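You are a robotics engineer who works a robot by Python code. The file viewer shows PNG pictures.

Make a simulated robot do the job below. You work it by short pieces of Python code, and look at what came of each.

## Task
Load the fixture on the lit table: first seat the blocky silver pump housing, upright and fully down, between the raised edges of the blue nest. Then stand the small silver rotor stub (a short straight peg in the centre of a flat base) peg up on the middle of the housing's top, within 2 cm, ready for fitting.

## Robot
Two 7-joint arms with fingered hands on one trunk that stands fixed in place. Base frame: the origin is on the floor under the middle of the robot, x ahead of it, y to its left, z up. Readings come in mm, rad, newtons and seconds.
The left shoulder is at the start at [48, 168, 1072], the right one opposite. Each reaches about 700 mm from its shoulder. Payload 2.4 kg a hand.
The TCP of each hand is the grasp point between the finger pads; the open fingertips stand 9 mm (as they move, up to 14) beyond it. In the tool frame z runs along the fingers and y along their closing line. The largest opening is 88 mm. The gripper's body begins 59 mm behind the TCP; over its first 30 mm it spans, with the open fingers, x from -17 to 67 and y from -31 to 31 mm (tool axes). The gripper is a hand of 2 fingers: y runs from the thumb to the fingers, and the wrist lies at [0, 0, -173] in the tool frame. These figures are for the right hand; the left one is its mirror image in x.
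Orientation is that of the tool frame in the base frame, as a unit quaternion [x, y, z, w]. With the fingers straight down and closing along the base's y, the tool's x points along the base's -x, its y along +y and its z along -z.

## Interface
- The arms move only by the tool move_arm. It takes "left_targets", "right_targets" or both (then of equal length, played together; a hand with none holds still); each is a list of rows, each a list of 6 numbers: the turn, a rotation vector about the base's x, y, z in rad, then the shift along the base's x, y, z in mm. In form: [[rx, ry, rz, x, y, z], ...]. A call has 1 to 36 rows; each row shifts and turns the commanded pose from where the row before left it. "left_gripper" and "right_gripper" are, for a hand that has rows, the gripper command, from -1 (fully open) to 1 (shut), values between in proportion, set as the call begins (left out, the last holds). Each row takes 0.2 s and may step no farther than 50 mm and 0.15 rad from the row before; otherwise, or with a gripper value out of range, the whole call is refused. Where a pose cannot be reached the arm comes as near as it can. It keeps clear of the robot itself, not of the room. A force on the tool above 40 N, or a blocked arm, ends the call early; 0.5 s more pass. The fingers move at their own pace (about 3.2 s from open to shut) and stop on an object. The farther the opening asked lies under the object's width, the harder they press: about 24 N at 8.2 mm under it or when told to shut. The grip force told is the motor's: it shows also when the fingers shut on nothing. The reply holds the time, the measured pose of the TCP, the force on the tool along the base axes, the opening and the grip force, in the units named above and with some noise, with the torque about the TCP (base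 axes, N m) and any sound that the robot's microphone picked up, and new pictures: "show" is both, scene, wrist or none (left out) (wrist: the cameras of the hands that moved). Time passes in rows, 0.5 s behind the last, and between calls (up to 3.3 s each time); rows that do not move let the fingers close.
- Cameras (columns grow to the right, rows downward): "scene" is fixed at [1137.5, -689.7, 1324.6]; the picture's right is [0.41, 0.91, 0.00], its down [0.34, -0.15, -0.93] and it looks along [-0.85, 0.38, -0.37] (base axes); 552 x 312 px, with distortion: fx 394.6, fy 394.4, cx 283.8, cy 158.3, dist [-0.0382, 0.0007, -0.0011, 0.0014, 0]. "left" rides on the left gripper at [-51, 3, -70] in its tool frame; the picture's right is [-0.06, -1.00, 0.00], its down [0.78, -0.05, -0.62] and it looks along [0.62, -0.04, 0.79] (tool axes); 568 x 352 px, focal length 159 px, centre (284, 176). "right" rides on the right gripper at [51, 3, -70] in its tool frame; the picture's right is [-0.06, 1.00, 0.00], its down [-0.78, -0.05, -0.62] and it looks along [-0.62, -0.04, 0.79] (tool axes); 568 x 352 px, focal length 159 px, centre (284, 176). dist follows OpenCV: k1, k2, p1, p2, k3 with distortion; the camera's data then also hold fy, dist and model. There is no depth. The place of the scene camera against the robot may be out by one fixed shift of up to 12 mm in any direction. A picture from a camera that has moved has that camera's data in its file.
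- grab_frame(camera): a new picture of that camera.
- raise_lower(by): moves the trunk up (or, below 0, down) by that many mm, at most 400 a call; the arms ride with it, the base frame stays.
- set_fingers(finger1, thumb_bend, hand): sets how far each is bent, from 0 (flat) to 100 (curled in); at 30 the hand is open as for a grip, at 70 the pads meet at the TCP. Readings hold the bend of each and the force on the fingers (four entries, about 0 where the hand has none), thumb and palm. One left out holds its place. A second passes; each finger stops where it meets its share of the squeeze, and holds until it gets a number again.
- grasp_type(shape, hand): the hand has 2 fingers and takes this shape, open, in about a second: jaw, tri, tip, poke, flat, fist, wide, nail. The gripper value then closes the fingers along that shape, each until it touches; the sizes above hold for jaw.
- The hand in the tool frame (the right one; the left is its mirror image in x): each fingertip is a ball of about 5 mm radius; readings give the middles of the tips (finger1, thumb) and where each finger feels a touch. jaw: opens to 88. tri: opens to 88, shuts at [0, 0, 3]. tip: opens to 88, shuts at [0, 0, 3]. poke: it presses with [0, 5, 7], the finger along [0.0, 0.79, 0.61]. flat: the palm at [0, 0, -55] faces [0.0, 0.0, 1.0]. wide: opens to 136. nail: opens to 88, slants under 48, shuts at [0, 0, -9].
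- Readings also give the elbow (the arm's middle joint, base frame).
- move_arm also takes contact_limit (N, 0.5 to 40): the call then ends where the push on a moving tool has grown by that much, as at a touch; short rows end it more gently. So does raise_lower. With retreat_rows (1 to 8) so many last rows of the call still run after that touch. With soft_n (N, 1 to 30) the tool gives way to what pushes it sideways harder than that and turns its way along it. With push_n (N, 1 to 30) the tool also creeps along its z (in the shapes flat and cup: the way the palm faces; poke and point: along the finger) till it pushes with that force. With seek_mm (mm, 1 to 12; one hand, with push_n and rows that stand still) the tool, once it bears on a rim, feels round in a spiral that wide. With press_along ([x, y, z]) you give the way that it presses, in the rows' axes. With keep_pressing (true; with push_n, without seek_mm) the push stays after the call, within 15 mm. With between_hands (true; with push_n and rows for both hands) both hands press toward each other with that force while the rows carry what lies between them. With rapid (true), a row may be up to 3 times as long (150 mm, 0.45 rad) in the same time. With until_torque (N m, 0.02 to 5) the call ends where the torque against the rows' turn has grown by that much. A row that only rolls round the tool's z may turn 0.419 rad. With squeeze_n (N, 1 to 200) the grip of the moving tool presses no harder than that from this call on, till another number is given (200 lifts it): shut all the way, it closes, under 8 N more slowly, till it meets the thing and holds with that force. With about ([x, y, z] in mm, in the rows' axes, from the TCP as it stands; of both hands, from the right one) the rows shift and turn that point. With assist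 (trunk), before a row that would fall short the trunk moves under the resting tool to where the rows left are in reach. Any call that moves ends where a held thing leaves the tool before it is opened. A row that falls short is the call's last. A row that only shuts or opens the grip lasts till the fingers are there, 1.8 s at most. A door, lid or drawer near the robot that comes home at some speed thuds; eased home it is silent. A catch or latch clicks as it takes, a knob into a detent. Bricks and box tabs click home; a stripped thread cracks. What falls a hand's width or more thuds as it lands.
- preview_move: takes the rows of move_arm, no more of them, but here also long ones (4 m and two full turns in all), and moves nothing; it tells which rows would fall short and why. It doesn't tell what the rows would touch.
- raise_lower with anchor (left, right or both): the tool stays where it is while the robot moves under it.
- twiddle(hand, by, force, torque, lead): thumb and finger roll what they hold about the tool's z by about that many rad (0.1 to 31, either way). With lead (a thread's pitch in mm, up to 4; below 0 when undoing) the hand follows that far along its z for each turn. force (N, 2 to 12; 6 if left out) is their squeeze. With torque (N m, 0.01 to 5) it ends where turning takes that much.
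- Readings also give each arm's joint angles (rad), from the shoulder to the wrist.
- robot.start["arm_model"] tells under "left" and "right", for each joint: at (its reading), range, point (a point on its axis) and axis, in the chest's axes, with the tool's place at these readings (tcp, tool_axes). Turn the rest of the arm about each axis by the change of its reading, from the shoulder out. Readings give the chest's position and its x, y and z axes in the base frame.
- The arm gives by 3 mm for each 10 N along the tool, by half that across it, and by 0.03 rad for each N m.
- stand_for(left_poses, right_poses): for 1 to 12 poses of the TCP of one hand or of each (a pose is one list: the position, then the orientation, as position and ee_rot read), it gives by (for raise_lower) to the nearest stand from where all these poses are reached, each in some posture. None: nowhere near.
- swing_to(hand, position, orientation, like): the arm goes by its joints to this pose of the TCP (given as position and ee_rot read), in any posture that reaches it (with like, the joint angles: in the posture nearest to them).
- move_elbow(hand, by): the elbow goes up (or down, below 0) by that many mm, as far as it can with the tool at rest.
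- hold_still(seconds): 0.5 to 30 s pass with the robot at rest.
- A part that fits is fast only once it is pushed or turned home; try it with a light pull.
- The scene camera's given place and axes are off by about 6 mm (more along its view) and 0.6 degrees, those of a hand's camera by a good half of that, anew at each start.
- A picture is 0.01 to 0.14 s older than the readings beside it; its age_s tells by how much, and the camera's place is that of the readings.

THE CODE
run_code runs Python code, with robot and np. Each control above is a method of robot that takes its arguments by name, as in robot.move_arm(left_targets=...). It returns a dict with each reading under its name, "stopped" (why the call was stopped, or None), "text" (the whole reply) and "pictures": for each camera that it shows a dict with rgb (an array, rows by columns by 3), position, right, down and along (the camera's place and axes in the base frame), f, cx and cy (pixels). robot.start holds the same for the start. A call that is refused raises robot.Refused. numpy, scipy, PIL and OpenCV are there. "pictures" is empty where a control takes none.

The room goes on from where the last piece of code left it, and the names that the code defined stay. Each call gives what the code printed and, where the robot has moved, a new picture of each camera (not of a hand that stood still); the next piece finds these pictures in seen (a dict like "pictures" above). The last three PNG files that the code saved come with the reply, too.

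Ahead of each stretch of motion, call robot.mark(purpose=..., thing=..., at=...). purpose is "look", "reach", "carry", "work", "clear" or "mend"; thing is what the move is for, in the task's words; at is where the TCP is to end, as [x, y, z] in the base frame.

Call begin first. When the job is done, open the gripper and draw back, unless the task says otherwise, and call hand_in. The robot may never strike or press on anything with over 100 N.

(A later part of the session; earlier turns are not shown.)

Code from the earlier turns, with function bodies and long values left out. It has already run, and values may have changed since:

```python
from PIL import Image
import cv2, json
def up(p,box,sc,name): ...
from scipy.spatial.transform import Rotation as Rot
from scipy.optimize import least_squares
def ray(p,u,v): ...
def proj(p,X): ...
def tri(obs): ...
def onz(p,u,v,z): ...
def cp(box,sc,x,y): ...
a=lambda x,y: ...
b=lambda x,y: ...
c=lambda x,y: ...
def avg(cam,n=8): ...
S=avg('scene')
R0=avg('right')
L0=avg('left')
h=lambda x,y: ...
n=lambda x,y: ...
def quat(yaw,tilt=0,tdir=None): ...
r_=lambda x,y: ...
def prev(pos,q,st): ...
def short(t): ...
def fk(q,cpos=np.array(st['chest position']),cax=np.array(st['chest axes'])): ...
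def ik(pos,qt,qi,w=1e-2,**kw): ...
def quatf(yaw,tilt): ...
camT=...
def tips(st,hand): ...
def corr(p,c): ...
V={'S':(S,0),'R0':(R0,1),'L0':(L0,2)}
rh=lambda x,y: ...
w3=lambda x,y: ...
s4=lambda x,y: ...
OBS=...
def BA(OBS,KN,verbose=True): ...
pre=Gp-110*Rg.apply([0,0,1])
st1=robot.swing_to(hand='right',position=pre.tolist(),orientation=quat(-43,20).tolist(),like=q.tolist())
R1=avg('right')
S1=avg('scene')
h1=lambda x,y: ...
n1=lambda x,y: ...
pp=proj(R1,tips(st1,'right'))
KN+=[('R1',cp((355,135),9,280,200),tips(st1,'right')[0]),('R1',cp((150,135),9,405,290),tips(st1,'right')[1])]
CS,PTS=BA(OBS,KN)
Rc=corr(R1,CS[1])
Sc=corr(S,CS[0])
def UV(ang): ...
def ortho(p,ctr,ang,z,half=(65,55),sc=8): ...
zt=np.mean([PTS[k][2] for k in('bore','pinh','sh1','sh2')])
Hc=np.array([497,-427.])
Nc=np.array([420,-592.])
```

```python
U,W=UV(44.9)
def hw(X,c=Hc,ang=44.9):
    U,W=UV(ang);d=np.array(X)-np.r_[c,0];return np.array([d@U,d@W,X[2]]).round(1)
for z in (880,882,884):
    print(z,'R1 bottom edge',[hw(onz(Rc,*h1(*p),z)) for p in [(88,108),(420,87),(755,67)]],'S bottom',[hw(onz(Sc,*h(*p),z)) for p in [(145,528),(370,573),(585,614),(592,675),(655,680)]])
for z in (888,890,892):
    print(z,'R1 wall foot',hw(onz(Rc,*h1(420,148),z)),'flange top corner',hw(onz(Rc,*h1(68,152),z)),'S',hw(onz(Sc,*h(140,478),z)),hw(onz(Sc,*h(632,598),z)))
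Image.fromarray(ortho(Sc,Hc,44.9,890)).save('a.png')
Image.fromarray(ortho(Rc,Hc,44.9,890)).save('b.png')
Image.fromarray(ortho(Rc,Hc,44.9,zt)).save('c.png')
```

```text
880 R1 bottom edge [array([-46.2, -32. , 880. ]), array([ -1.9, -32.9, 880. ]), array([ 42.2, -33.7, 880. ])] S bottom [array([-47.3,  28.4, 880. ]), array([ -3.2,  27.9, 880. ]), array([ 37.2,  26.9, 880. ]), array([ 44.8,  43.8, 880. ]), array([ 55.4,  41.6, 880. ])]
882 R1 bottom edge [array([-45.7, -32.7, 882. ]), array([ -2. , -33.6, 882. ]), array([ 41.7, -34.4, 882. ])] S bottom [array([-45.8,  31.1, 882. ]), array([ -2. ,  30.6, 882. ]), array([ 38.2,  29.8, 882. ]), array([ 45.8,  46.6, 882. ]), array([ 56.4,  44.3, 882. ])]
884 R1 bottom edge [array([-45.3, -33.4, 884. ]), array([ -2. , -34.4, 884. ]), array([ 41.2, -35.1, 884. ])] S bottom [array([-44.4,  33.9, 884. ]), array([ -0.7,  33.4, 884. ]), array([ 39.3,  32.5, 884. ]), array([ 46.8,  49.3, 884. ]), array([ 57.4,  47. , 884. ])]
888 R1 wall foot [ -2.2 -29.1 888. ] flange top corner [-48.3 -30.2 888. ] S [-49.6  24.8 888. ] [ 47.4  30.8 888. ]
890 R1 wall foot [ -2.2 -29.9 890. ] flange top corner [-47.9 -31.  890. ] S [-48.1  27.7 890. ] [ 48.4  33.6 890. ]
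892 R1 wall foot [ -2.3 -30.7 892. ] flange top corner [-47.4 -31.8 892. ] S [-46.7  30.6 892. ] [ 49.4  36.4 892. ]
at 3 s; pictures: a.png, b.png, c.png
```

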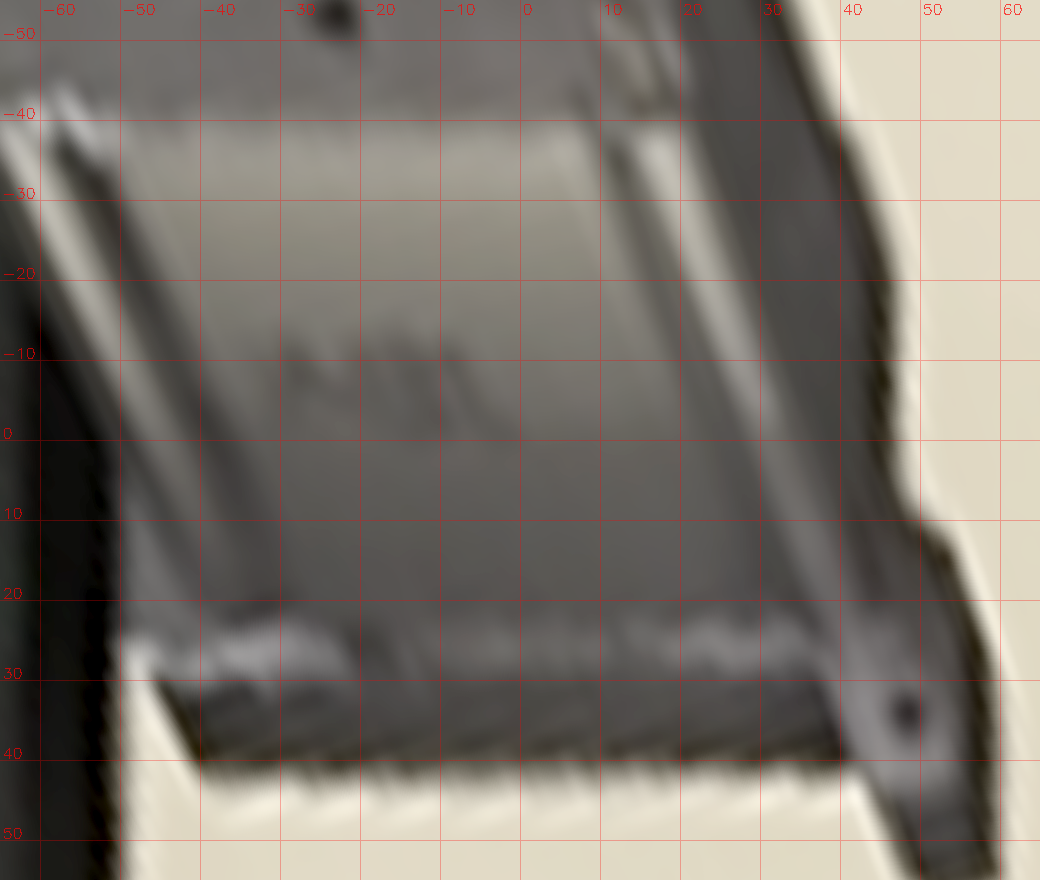

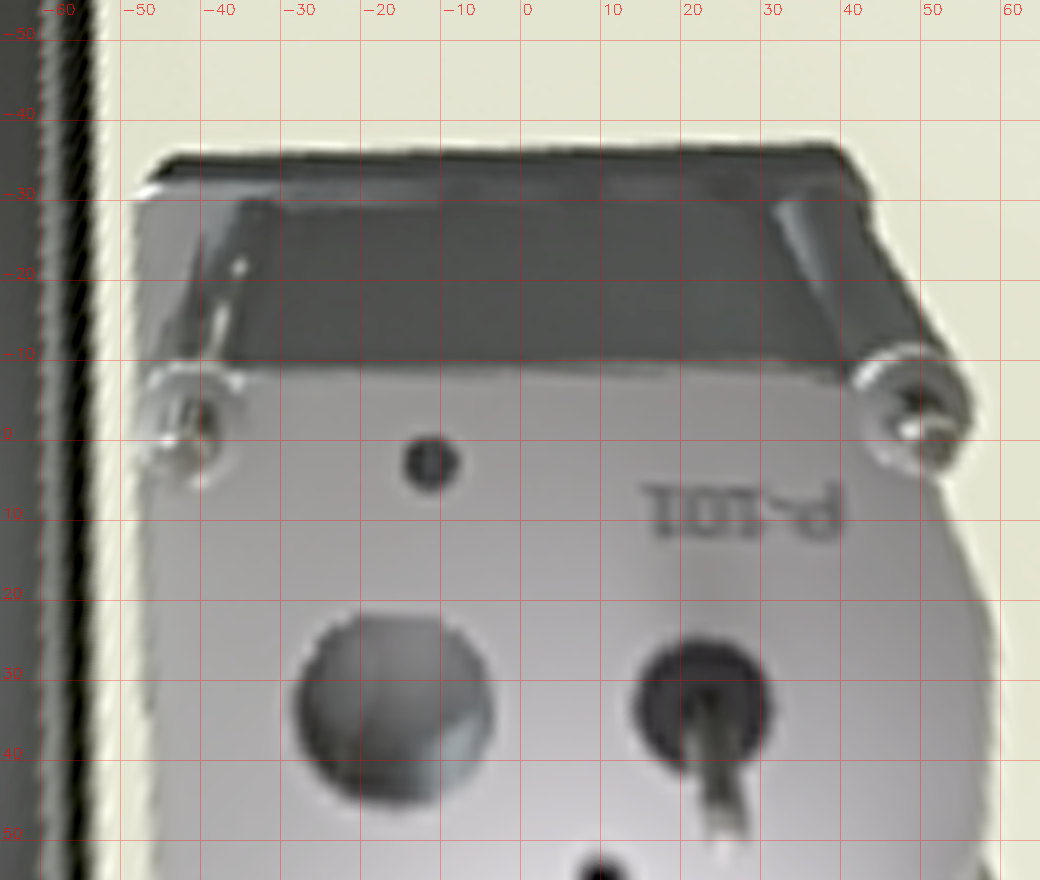

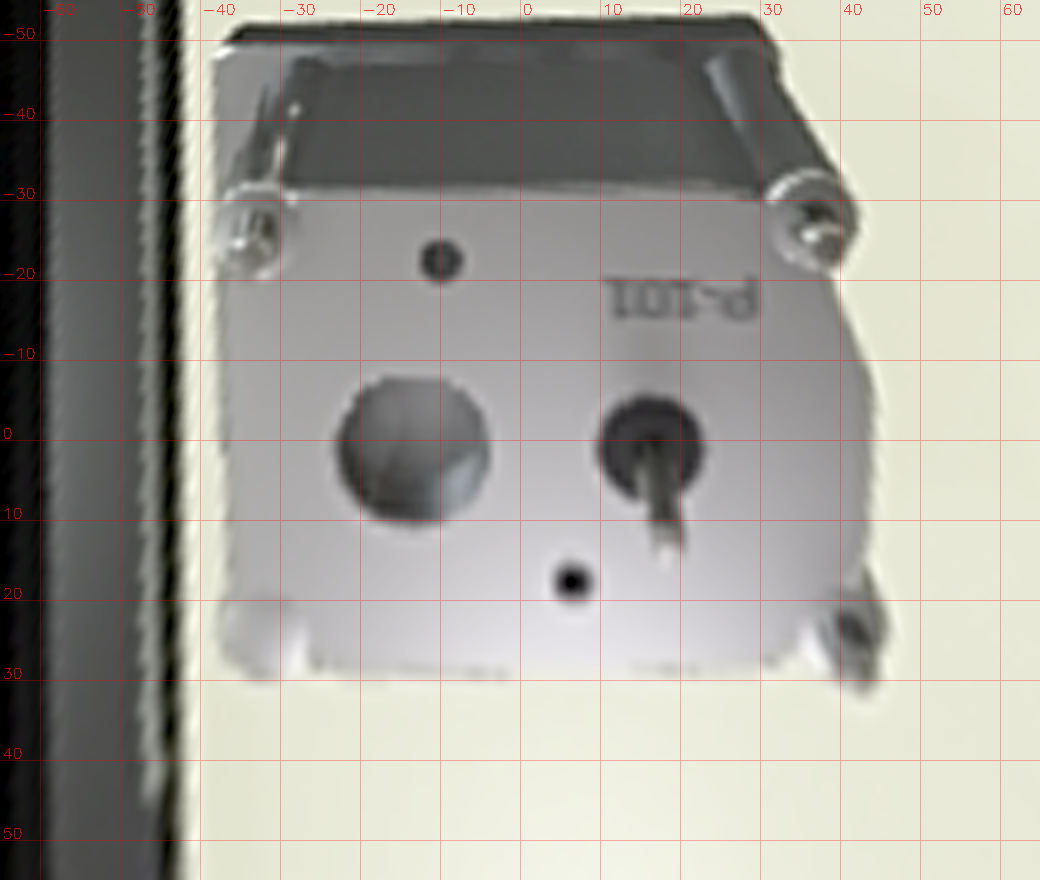

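```python
cT=corr(camT,CS[1]);print(cT['position'])
def onx(uv,x0):
    o,d=ray(cT,*uv);return (o+d*(x0-o[0])/d[0]).round(1)
print('finger inner',[onx(cp((355,135),9,*p),-3) for p in [(172,205),(200,290),(228,352),(210,415),(235,470),(262,630),(232,770),(195,890)]])
print('thumb inner',[onx(cp((150,135),9,*p),-3) for p in [(518,270),(520,340),(505,420),(515,490),(505,650),(545,790),(545,890)]])
print('discs',[onx(cp((355,135),9,*p),8.5) for p in [(403,268),(520,595)]],[onx(cp((150,135),9,*p),8.5) for p in [(315,362),(252,685)]])
def rows_to(p0,q0_,wps,step=30,ang=.12,ease=True):
    # wps: list of (pos,quat); smooth path through them
    from scipy.interpolate import PchipInterpolator
    from scipy.spatial.transform import Slerp
    P=np.array([p0]+[w[0] for w in wps],float);Q=Rot.from_quat([q0_]+[w[1] for w in wps])
    d=np.maximum(np.linalg.norm(np.diff(P,axis=0),axis=1)/step,(Q[1:]*Q[:-1].inv()).magnitude()/ang)
    T=np.r_[0,np.cumsum(np.maximum(d,1e-3))];N=int(np.ceil(T[-1]*(1.35 if ease else 1)))
    s_=np.linspace(0,1,N+1)
    if ease: s_=.4*s_+.6*(3*s_**2-2*s_**3)
    t=np.clip(s_*T[-1],0,T[-1]);PP=PchipInterpolator(T,P)(t);QQ=Slerp(T,Q)(t)
    return np.c_[(QQ[1:]*QQ[:-1].inv()).as_rotvec(),np.diff(PP,axis=0)].tolist()
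U,W=UV(44.9)
Gp=np.r_[Hc,922]+3.3*U+0*W;qg=quat(-44,20);Rg=Rot.from_quat(qg);zg=Rg.apply([0,0,1])
print(Gp)
cmd=(pre.copy(),quat(-43,20))
Un,Wn=UV(50.3);Np=np.r_[Nc,944.2+40]+(7.3+5.1)*Un+(5.6+1.5)*Wn;qn=quat(-39.7,20);print(Np)
rows=rows_to(*cmd,[(Gp,qg)])+rows_to(Gp,qg,[(Gp+[0,0,60],qg),(Gp*.7+Np*.3+[0,0,85],qg),(Np+[0,0,30],qn),(Np,qn)])
print(len(rows),robot.preview_move(right_targets=rows)['text'])
for dz in (0,30,50):
    q,e=ik(Np+[0,0,dz],qn,np.array(st1['right_joint angles']));print(q,e,fk(q)[2][3])
```

```text
[ 45.45   0.44 -65.49]
finger inner [array([-3. , 46.2,  8.4]), array([-3. , 43.9, -0.3]), array([-3. , 42.9, -5.9]), array([ -3. ,  39.7, -10.8]), array([ -3. ,  39. , -14.8]), array([ -3. ,  35.5, -24.6]), array([ -3. ,  31.1, -31.5]), array([ -3. ,  27.4, -36.5])]
thumb inner [array([ -3. , -46.6,  10.3]), array([ -3. , -43.5,   2.6]), array([ -3. , -41.5,  -4.9]), array([ -3. , -38.7, -10.8]), array([ -3. , -34.9, -21.8]), array([ -3. , -30.1, -29.5]), array([ -3. , -28.4, -34.2])]
discs [array([  8.5,  42.4, -14.9]), array([  8.5,  35.9, -33.3])] [array([  8.5, -42.2, -14.4]), array([  8.5, -35. , -33.2])]
[ 499.34 -424.67  922.  ]
[ 433.38 -586.99  984.2 ]
19 every row is in reach
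right fingertips at the last pose, as now bent (base frame): [[466.0, -550.0, 981.0], [402.0, -626.0, 982.0]]
[ 1.82  1.08 -1.36  0.53  1.27 -1.45 -1.45] 4.069969404303258e-06 [ 196.33 -394.31 1097.77]
[ 1.94  0.99 -1.38  0.36  1.23 -1.49 -1.54] 1.0416886625884227e-05 [ 211.87 -379.64 1118.84]
[ 1.95  0.89 -0.89  0.21  0.75 -1.54 -1.64] 2.194882741429121 [ 223.72 -365.06 1136.  ]
at 3 s; pictures: scene
```

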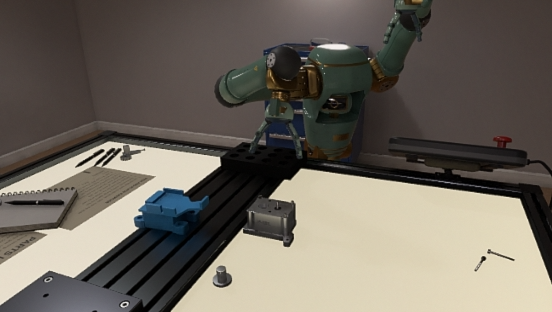

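```python
KEYS=['clock','stopped','right_position','right_ee_rot','right_wrist_force','right_ft_torque','right_finger_gap','right_grip_force','right_finger forces','right_fingertips','right_joint angles','right_elbow','chest position']
def rep(s):
    print('\n'.join(l for l in s['text'].split('\n') if not l.startswith('left_')));print('stopped',s['stopped'])
def go(wps,step=30,ang=.12,ease=True,hold=0,**kw):
    global cmd
    rows=rows_to(*cmd,wps,step,ang,ease)+[[0]*6]*hold
    s=robot.move_arm(right_targets=rows,**kw)
    cmd=(np.array(wps[-1][0],float),np.array(wps[-1][1])) if not s['stopped'] else (np.array(s['right_position']),np.array(s['right_ee_rot']))
    rep(s);print('cmd',cmd);return s
Gp=np.r_[Hc,927]+3.3*U-0.5*W;qg=quat(-44,25);Rg=Rot.from_quat(qg);zg=Rg.apply([0,0,1])
robot.mark(purpose='reach',thing='pump housing',at=Gp.tolist())
st2=go([(Gp-28*zg,qg)],step=20)
R2=avg('right');S2=avg('scene')
up(R2,(190,30,410,200),5,'a.png');up(R2,(20,120,180,240),7,'b.png');up(S2,(230,160,320,255),10,'c.png')
```

```text
clock: 4.9
right_position: [490.1, -417.8, 951.6]
right_ee_rot: [0.367, 0.905, -0.08, 0.201]
right_wrist_force: [0.2, 0.3, -0.4]
right_ft_torque: [0.02, 0.0, 0.01]
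right_finger_gap: 88.3
right_grip_force: 0.0
right_shape: jaw
right_bend: [30.0, 30.0]
right_finger forces: [0.0, 0.1, 0.0, 0.0, 0.0, 0.0]
right_fingertips: [[0.4, 49.4, 4.2], [0.0, -50.2, 3.2]]
right_joint angles: [1.663, 1.131, -1.389, 1.391, 1.161, -1.492, -0.559]
right_elbow: [189.0, -402.6, 1075.5]
right joints allow a turn about the tool's z of: [3.665, -2.443]
trunk travel left (down, up): [-302.0, 548.0]
chest position: [31.9, -1.8, 1073.2]
chest axes: [[0.9932, 0.0002, -0.1167], [0.0, 1.0, 0.0018], [0.1167, -0.0018, 0.9932]]
stopped None
cmd (array([ 490.47, -416.1 ,  952.38]), array([ 0.37,  0.91, -0.08,  0.2 ]))
at 5 s; pictures: scene, right, a.png, b.png, c.png
```

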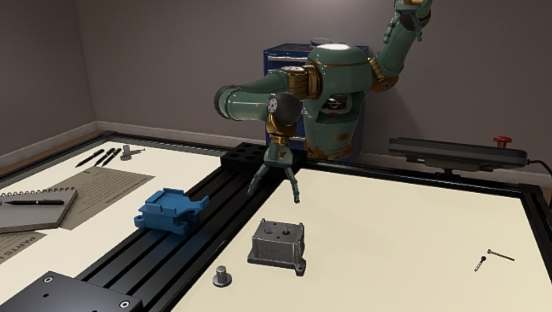

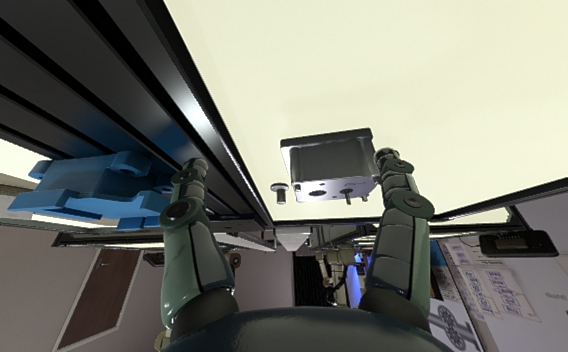

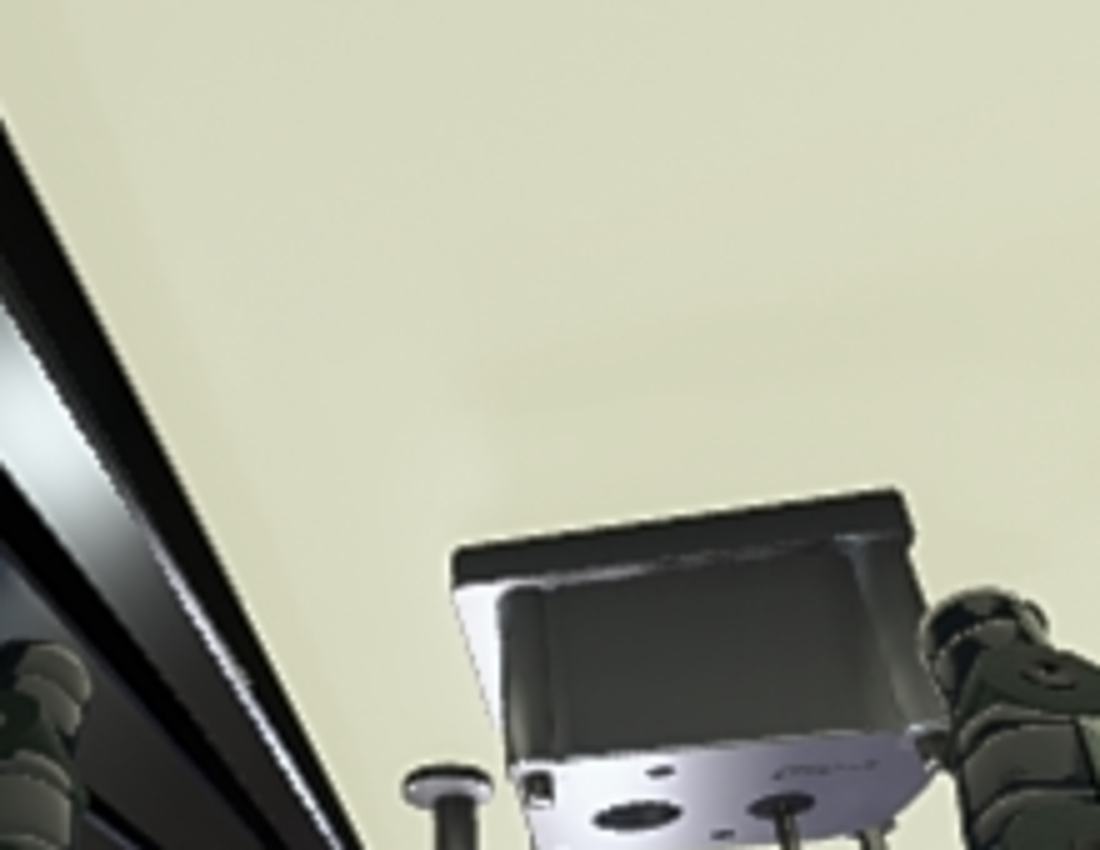

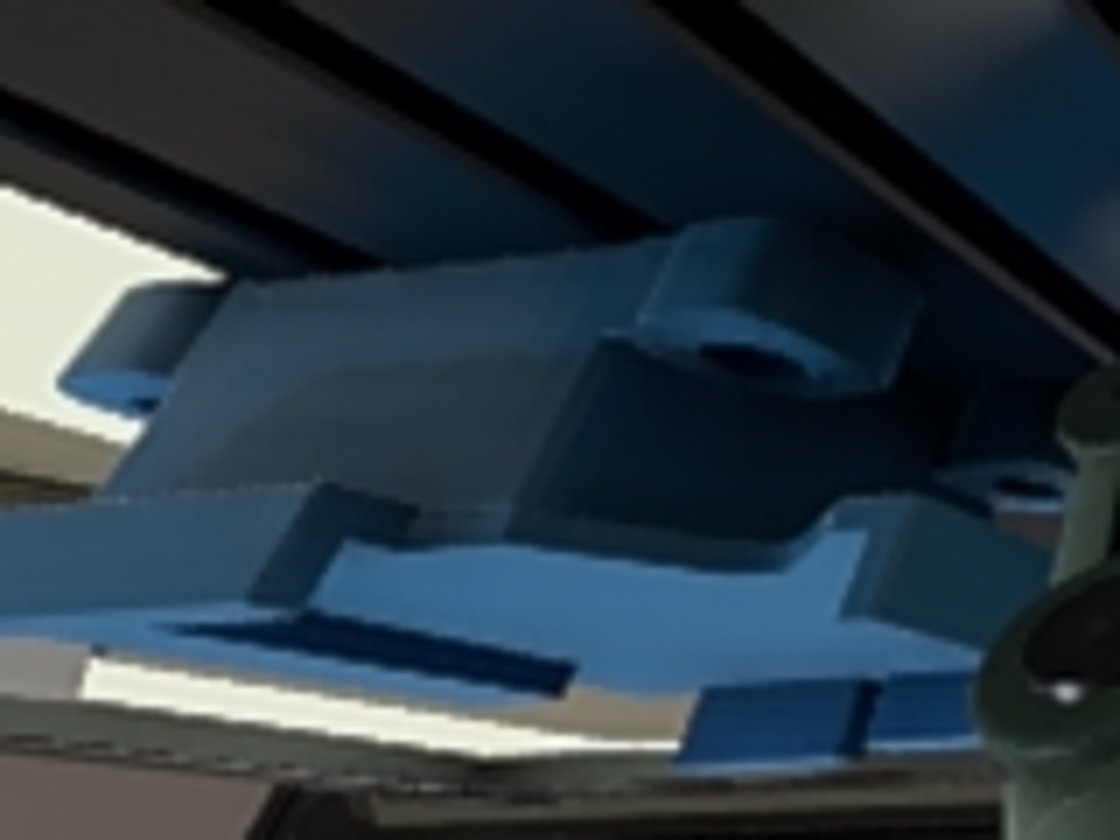

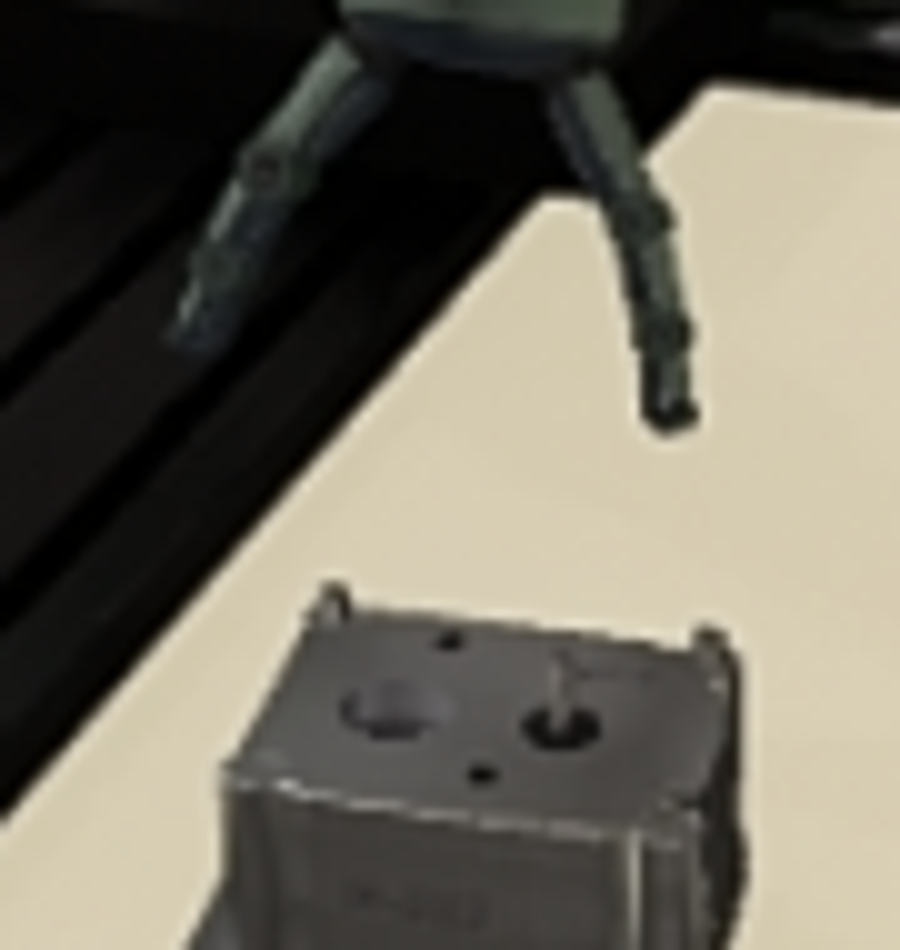

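```python
S2b=avg('scene')
print(np.abs(S2b['rgb'].astype(int)-S2['rgb'])[210:285,240:315].max(), np.abs(S2b['rgb'].astype(int)-S['rgb'])[260:292,208:236].max())
up(R2,(262,118,392,213),9,'a.png');up(S2,(240,210,315,282),12,'b.png');up(R2,(0,140,180,235),7,'c.png')
```

```text
2 13
at 5 s; pictures: a.png, b.png, c.png
```

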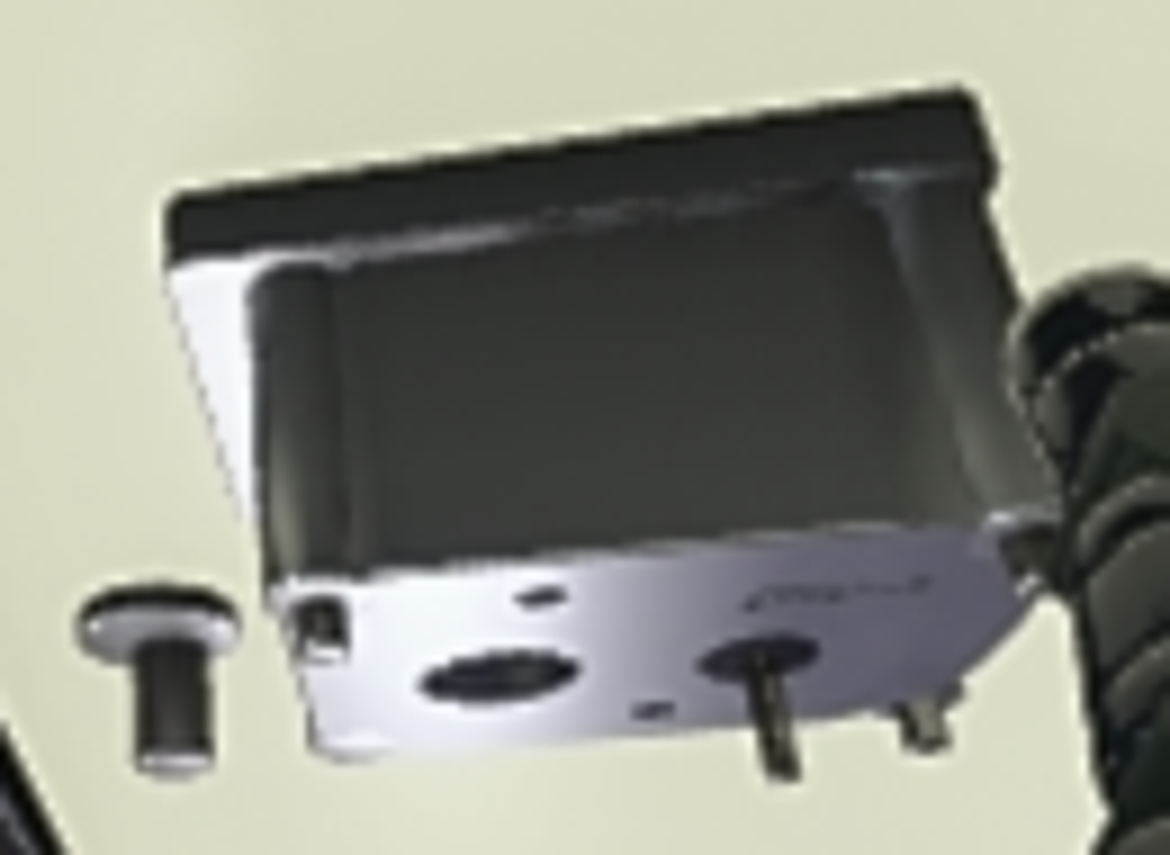

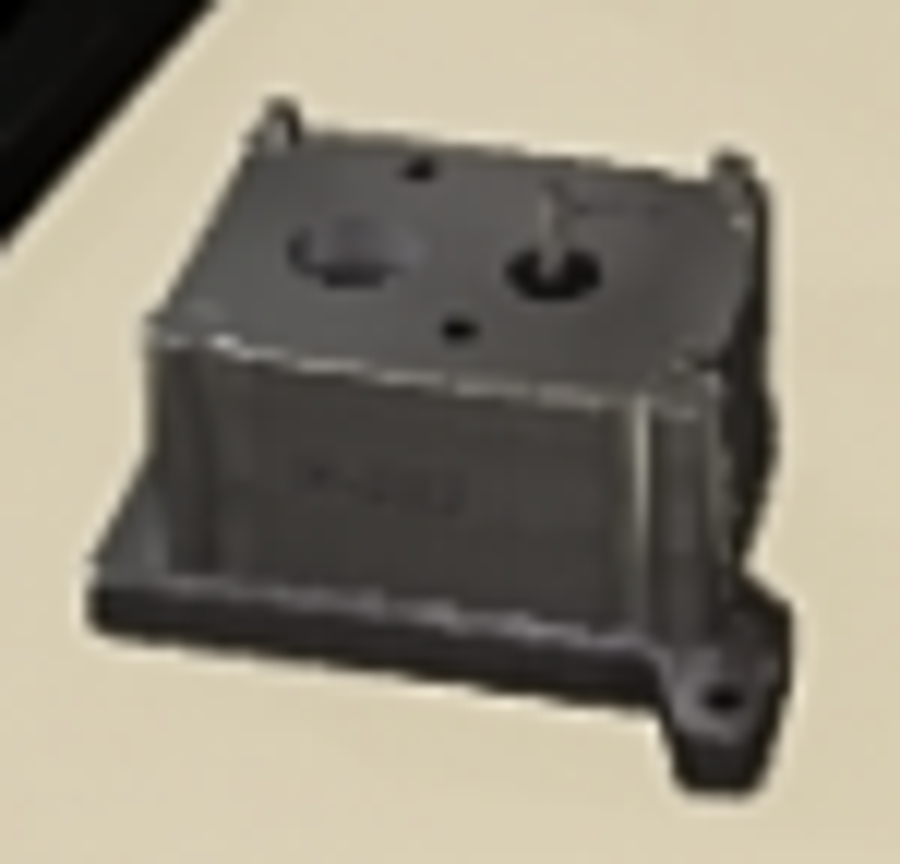

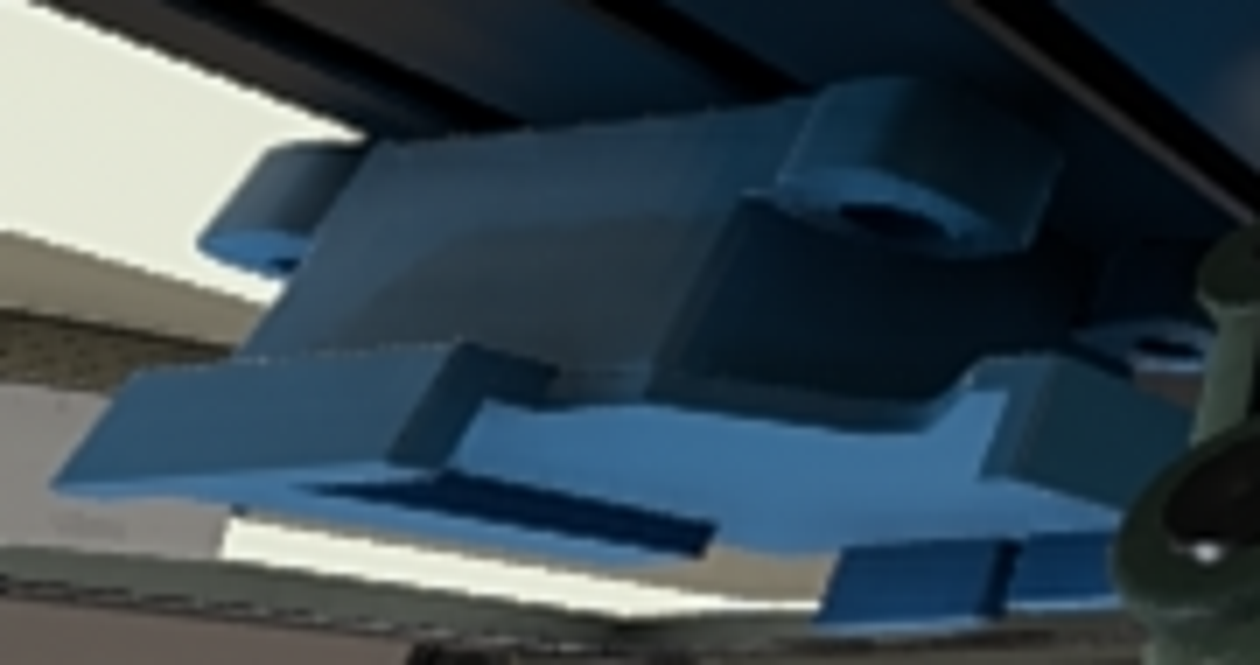

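```python
V['R2']=(R2,1)
h2=lambda x,y:cp((262,118),9,x,y); hs2=lambda x,y:cp((240,210),12,x,y); n2=lambda x,y:cp((0,140),7,x,y)
OBS['bore_2']={'S':hs2(355,253),'R2':h2(499,677)};OBS['pinh_2']={'S':hs2(553,273),'R2':h2(758,658)}
OBS['sh1_2']={'S':hs2(459,329),'R2':h2(653,711)};OBS['sh2_2']={'S':hs2(419,168),'R2':h2(541,597)}
OBS['stubtop']['R2']=h2(174,765);OBS['stubbase']['R2']=h2(160,632)
OBS['farOL']['R2']=n2(50,487);OBS['farOR']['R2']=n2(386,461);OBS['farIR']['R2']=n2(440,470);OBS['blockI']['R2']=n2(703,557);OBS['floorc']['R2']=n2(643,402)
OBS['tab']['R2']=n2(1010,475);OBS['nearIL']={'S':n(238,310),'R1':n1(620,752),'R2':n2(815,624)}
OBS['nearIR']={'S':n(402,332),'R2':n2(978,617)};OBS['nearOR']={'S':n(388,342),'R2':n2(1000,620)}
OBS['near2IL']={'S':n(415,355),'R2':n2(1006,602)};OBS['tabI']={'S':n(898,230),'R1':n1(950,432),'R2':n2(980,477)}
OBS['nearILb']={'R1':n1(642,680),'R2':n2(842,548)};OBS['blockIb']={'R1':n1(542,620),'R2':n2(720,523)}
OBS['tabIb']={'R1':n1(970,364),'R2':n2(1008,390)}
KN+=[('S',cp((230,160),10,668,405),tips(st2,'right')[0]),('S',cp((230,160),10,197,332),tips(st2,'right')[1])]
def BA(OBS,KN,verbose=True):
    names=list(OBS);vs=list(V);nv=len(vs);n0=18+6*nv
    X0=np.array([tri([(V[v][0],*uv) for v,uv in OBS[k].items()])[0] for k in names])
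    sig=np.r_[8,8,9,.008,.008,.008,2.5,2.5,4,.005,.005,.005,2.5,2.5,4,.005,.005,.005,np.tile([.6,.6,.6,.002,.002,.002],nv)]
    def cams(x):
        C={v:corr(V[v][0],x[6*V[v][1]:6*V[v][1]+6]+x[18+6*j:24+6*j]) for j,v in enumerate(vs)};C['T']=corr(camT,x[6:12]);return C
    def f(x,show=False):
        C=cams(x);X=x[n0:].reshape(-1,3);r=[]
        for k,Xk in zip(names,X):
            e=[proj(C[v],Xk)[0]-uv for v,uv in OBS[k].items()];r+=[ee/.3 for ee in e]
            if show: print(k,Xk.round(1),{v:ee.round(1).tolist() for v,ee in zip(OBS[k],e)})
        for v,uv,Xk in KN:
            e=proj(C[v],Xk)[0]-uv;s_=np.hypot(.4,1.*C[v]['f']/np.linalg.norm(Xk-C[v]['position']));r.append(e/s_)
            if show: print('known',v,e.round(1))
        return np.r_[np.ravel(r),x[:n0]/sig]
    r=least_squares(f,np.r_[np.zeros(n0),X0.ravel()],loss='soft_l1',f_scale=2,x_scale=np.r_[sig,np.ones(X0.size)*3],max_nfev=40)
    f(r.x,verbose);cs=r.x[:18].reshape(3,6);print(cs[:,:3],np.degrees(cs[:,3:]))
    return cs,dict(zip(names,r.x[n0:].reshape(-1,3))),cams(r.x)
CS,PTS,C=BA(OBS,KN)
ks=['bore','pinh','sh1','sh2']
A=np.array([PTS[k][:2] for k in ks]);B=np.array([PTS[k+'_2'][:2] for k in ks])
za=(A-A.mean(0))@[1,1j];zb=(B-B.mean(0))@[1,1j];dyaw=np.degrees(np.angle(np.sum(zb*za.conj())));print('shift',B.mean(0)-A.mean(0),'turn',dyaw)
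for k in PTS:
    if k[:3] in('far','blo','flo','tab','nea'): print(k,hw(PTS[k],Nc,50.3))
for z in (881,883):
    e1=[onz(C['R2'],*h2(*p),z) for p in [(178,193),(960,86)]];e2=[onz(C['S'],*hs2(*p),z) for p in [(95,632),(655,716)]]
    print([np.degrees(np.arctan2(*(e[1]-e[0])[1::-1])) for e in (e1,e2)],e1,e2)
```

```text
stubtop [ 616.3 -564.3  911. ] {'S': [0.1, 0.0], 'R0': [-0.1, 0.1], 'R1': [-0.1, 0.1], 'R2': [0.0, -0.1]}
stubbase [ 611.6 -562.4  885.9] {'S': [0.1, 0.1], 'R0': [0.3, 0.0], 'R1': [-0.2, 0.1], 'R2': [-0.0, 0.0]}
bore [ 489.4 -438.6  932.9] {'S': [0.0, 0.0], 'R0': [0.2, 0.0], 'L0': [-0.2, 0.0], 'R1': [-0.0, 0.4]}
pinh [ 510.1 -417.   933.2] {'S': [-0.0, -0.0], 'R0': [-0.0, -0.1], 'R1': [0.0, 0.0]}
sh1 [ 515.1 -436.1  933.1] {'S': [-0.0, -0.0], 'R0': [0.0, -0.1], 'R1': [0.0, 0.0]}
sh2 [ 474.6 -418.9  933.3] {'S': [-0.2, -0.1], 'R0': [0.2, 0.1], 'L0': [0.1, -0.3], 'R1': [-0.1, -0.2]}
blk1 [ 341.8 -309.3  931.6] {'S': [0.5, 0.4], 'R0': [0.1, -0.1], 'L0': [0.4, 0.4]}
blk2 [ 203.5 -442.7  933.3] {'S': [-0.1, -0.0], 'R0': [0.0, 0.1], 'L0': [-0.1, 0.0]}
tab [ 443.1 -536.3  954.6] {'S': [0.0, 0.1], 'R1': [0.1, -0.0], 'R2': [-0.1, 0.1]}
nearwallL [ 430.5 -652.6  958.1] {'S': [-0.0, 0.1], 'R0': [0.1, 0.0], 'R1': [-0.1, 0.1]}
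pintop [ 510.6 -417.6  947.3] {'S': [0.0, -0.1], 'R1': [0.1, -0.0], 'R0': [-0.3, -0.0]}
farOR [ 392.7 -573.9  952.8] {'S': [-0.0, -0.0], 'R1': [0.1, 0.0], 'R2': [-0.0, -0.0]}
farIR [ 395.9 -576.6  952.7] {'S': [-0.1, 0.0], 'R1': [0.2, -0.0], 'R2': [-0.1, 0.0]}
farOL [ 364.  -608.5  952.8] {'S': [0.2, 0.1], 'R1': [-0.3, -0.1], 'R0': [-0.0, -0.2], 'R2': [0.2, 0.1]}
blockI [ 412.2 -638.7  949.6] {'S': [0.0, -0.3], 'R1': [0.3, -0.1], 'R0': [-0.3, 0.2], 'R2': [-0.1, -0.2]}
blockO [ 402.2 -651.9  949.6] {'S': [-0.1, -0.2], 'R1': [0.1, -0.1]}
floorc [ 408.8 -569.2  943.9] {'S': [-0.0, -0.1], 'R1': [0.1, 0.1], 'R2': [-0.0, -0.1]}
floorL [ 419.3 -667.   943.6] {'S': [0.0, 0.0], 'R1': [-0.0, 0.0]}
bore_2 [ 578.1 -463.1  932.5] {'S': [-0.1, -0.0], 'R2': [0.1, -0.0]}
pinh_2 [ 596.3 -439.3  933.1] {'S': [-0.0, 0.0], 'R2': [0.0, -0.0]}
sh1_2 [ 603.5 -457.7  932.9] {'S': [-0.1, -0.0], 'R2': [0.1, -0.0]}
sh2_2 [ 561.1 -445.2  932.9] {'S': [0.0, 0.0], 'R2': [-0.0, 0.0]}
nearIL [ 427.6 -650.8  957.4] {'S': [0.1, 0.2], 'R1': [-0.2, -0.0], 'R2': [0.1, 0.1]}
nearIR [ 447.5 -626.4  957.8] {'S': [0.0, 0.0], 'R2': [-0.0, 0.0]}
nearOR [ 450.6 -629.1  957.7] {'S': [0.0, 0.1], 'R2': [-0.0, 0.1]}
near2IL [ 450.4 -625.1  955.1] {'S': [-0.1, -0.3], 'R2': [0.1, -0.1]}
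tabI [ 440.7 -538.8  954.6] {'S': [-0.0, 0.0], 'R1': [-0.0, -0.1], 'R2': [0.0, 0.0]}
nearILb [ 426.8 -652.   944.3] {'R1': [0.1, 0.1], 'R2': [-0.1, -0.0]}
blockIb [ 412.1 -642.   943.8] {'R1': [0.0, 0.0], 'R2': [-0.0, -0.0]}
tabIb [ 440.3 -538.9  944.2] {'R1': [-0.0, -0.0], 'R2': [0.0, 0.0]}
known S [ 0.8 -0.9]
known S [ 0.7 -0.2]
known S [-1.2 -0.1]
known S [-0.2 -0.1]
known L0 [ 0.  -0.5]
known L0 [-0.3  0.8]
known S [-0.   0.2]
known S [-0.2 -0.1]
known R1 [-1.1 -0.7]
known R1 [-0.1  1.1]
known S [-0.1  0.9]
known S [-0.1  0.3]
[[-0.78  9.04 10.43]
 [-2.73  0.88  6.11]
 [ 1.02  3.95  1.69]] [[-0.34  0.29  0.49]
 [-0.19  0.02  0.03]
 [-0.53  0.03 -0.05]]
shift [ 87.44 -23.72] turn 6.467906154891711
tab [ 57.6 -17.8 954.6]
nearwallL [-39.9  46.9 958.1]
farOR [ -3.5 -32.6 952.8]
farIR [ -3.5 -28.4 952.7]
farOL [-48.5 -32.6 952.8]
blockI [-40.9  23.8 949.6]
blockO [-57.5  24.6 949.6]
floorc [ 10.4 -23.2 943.9]
floorL [-58.1  47.3 943.6]
nearIL [-40.4  43.4 957.4]
nearIR [ -8.9  43.1 957.8]
nearOR [ -9.   47.2 957.7]
near2IL [ -6.1  44.6 955.1]
tabI [ 54.1 -18.  954.6]
nearILb [-41.8  43.5 944.3]
blockIb [-43.5  25.8 943.8]
tabIb [ 53.8 -18.4 944.2]
[np.float64(52.35976340752437), np.float64(51.446216383427064)] [array([ 531.5, -467.4,  881. ]), array([ 585.1, -397.9,  881. ])] [array([ 581.5, -507.2,  881. ]), array([ 634.1, -441.2,  881. ])]
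[np.float64(52.346369418181226), np.float64(51.42537403514872)] [array([ 529.8, -465.7,  883. ]), array([ 582.5, -397.4,  883. ])] [array([ 584., -508.,  883.]), array([ 636.4, -442.3,  883. ])]
at 5 s; pictures: none, as the robot has not moved
```

```python
zt=933.1;ztab=881.3
# housing frame: origin top centre of body (old pose), yaw 45.9
O1=np.r_[A.mean(0),zt]
im=ortho(C['R1'],O1[:2],45.9,zt);Image.fromarray(im).save('a.png')
print('holes',[hw(PTS[k],O1[:2],45.9) for k in ks])
O2=np.r_[B.mean(0),zt];yaw2=52.3
print('R1 flange',[hw(onz(C['R1'],*h1(*p),ztab),O1[:2],45.9) for p in [(88,108),(755,67)]],hw(onz(C['R1'],*h1(66,155),ztab+8.5),O1[:2],45.9))
print('R2 flange',[hw(onz(C['R2'],*h2(*p),ztab),O2[:2],yaw2) for p in [(178,193),(960,86)]],[hw(onz(C['R2'],*h2(*p),ztab+8.5),O2[:2],yaw2) for p in [(165,270),(235,495),(1000,170),(600,205)]])
print('S flange',[hw(onz(C['S'],*hs2(*p),ztab),O2[:2],yaw2) for p in [(90,632),(655,716),(680,793),(760,795)]],[hw(onz(C['S'],*hs2(*p),ztab+8.5),O2[:2],yaw2) for p in [(87,572),(148,450),(790,605),(745,570),(720,698),(770,740)]])
```

```text
holes [array([-13.4,   2. , 932.9]), array([ 16.5,   1.7, 933.2]), array([  6.3,  18.7, 933.1]), array([ -9.5, -22.4, 933.3])]
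R1 flange [array([-45.2, -33. , 881.3]), array([ 42.5, -33.2, 881.3])] [-47.7 -31.2 889.8]
R2 flange [array([-45.3, -32.7, 881.3]), array([ 42.3, -32.8, 881.3])] [array([-47.6, -29.5, 889.8]), array([-47.9,  28.6, 889.8]), array([ 45.7, -28.1, 889.8]), array([  2.4, -31.1, 889.8])]
S flange [array([-46.8,  32.1, 881.3]), array([ 38.3,  33.2, 881.3]), array([ 45.1,  49.1, 881.3]), array([ 56.1,  47.2, 881.3])] [array([-47.7,  29.3, 889.8]), array([-48.1,  -2.3, 889.8]), array([ 54.6,  14.8, 889.8]), array([ 46.6,   7.9, 889.8]), array([ 48.7,  38. , 889.8]), array([ 57.1,  45.7, 889.8])]
at 5 s; pictures: a.png
```

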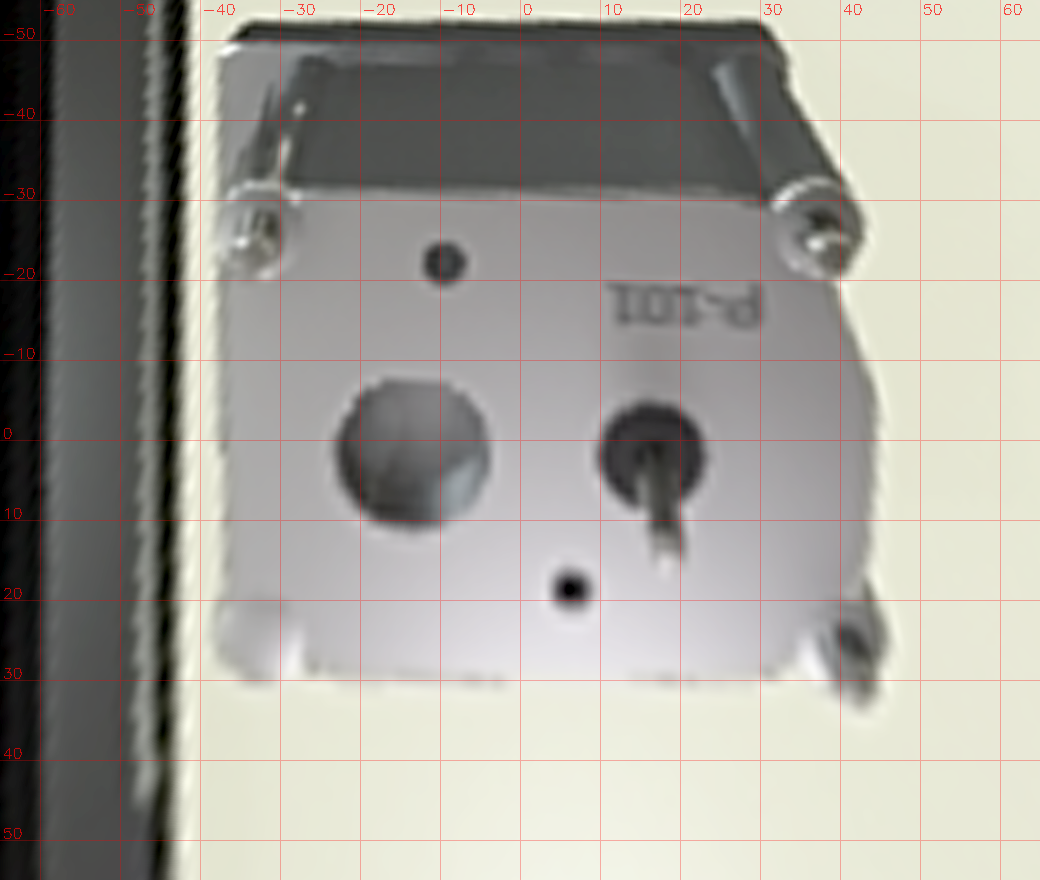

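```python
U,W=UV(yaw2)
Gp=O2+3.4*U+2.5*W+[0,0,-6.5];qg=quat(yaw2-90,36);Rg=Rot.from_quat(qg);zg=Rg.apply([0,0,1]);print(Gp)
def meas(s): return (np.array(s['right_position'],float),np.array(s['right_ee_rot'],float))
cmd=(meas(st2)[0],cmd[1])
wps=[(Gp-58*zg-8*W,quat(yaw2-91,33)),(Gp-26*zg,qg)]
pv=robot.preview_move(right_targets=rows_to(*cmd,wps+[(Gp,qg),(Gp+[0,0,40],qg)],step=20))['text'];print(pv)
q,e=ik(Gp,qg,np.array(st2['right_joint angles']));print(q,e,fk(q)[2][3])
assert 'every row' in pv
robot.mark(purpose='reach',thing='pump housing',at=Gp.tolist())
st3=go(wps,step=20)
R3=avg('right');S3=avg('scene')
up(R3,(180,40,410,215),5,'a.png');up(S3,(235,190,320,282),10,'c.png')
```

```text
[ 588.8  -450.18  926.6 ]
every row is in reach
right fingertips at the last pose, as now bent (base frame): [[621.0, -411.0, 964.0], [560.0, -489.0, 965.0]]
[ 1.62  0.76 -1.42  0.65  1.1  -1.08 -0.93] 2.4495205373027692e-06 [ 263.1  -334.04 1061.76]
clock: 6.9
right_position: [576.0, -439.2, 947.1]
right_ee_rot: [0.308, 0.9, -0.099, 0.292]
right_wrist_force: [0.1, 0.4, -1.1]
right_ft_torque: [0.0, 0.0, 0.01]
right_finger_gap: 88.3
right_grip_force: 0.2
right_shape: jaw
right_bend: [30.0, 30.0]
right_finger forces: [0.1, 0.0, 0.0, 0.0, 0.1, 0.0]
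right_fingertips: [[0.4, 49.4, 4.2], [0.0, -50.2, 3.2]]
right_joint angles: [1.651, 0.88, -1.421, 0.93, 1.054, -1.183, -0.799]
right_elbow: [244.0, -358.6, 1071.4]
right joints allow a turn about the tool's z of: [4.014, -2.094]
trunk travel left (down, up): [-302.0, 548.0]
chest position: [32.2, -1.7, 1073.5]
chest axes: [[0.9932, 0.0002, -0.1162], [0.0, 1.0, 0.0017], [0.1162, -0.0017, 0.9932]]
stopped None
cmd (array([ 576.7 , -440.83,  947.63]), array([ 0.31,  0.9 , -0.1 ,  0.29]))
at 7 s; pictures: scene, right, a.png, c.png
```

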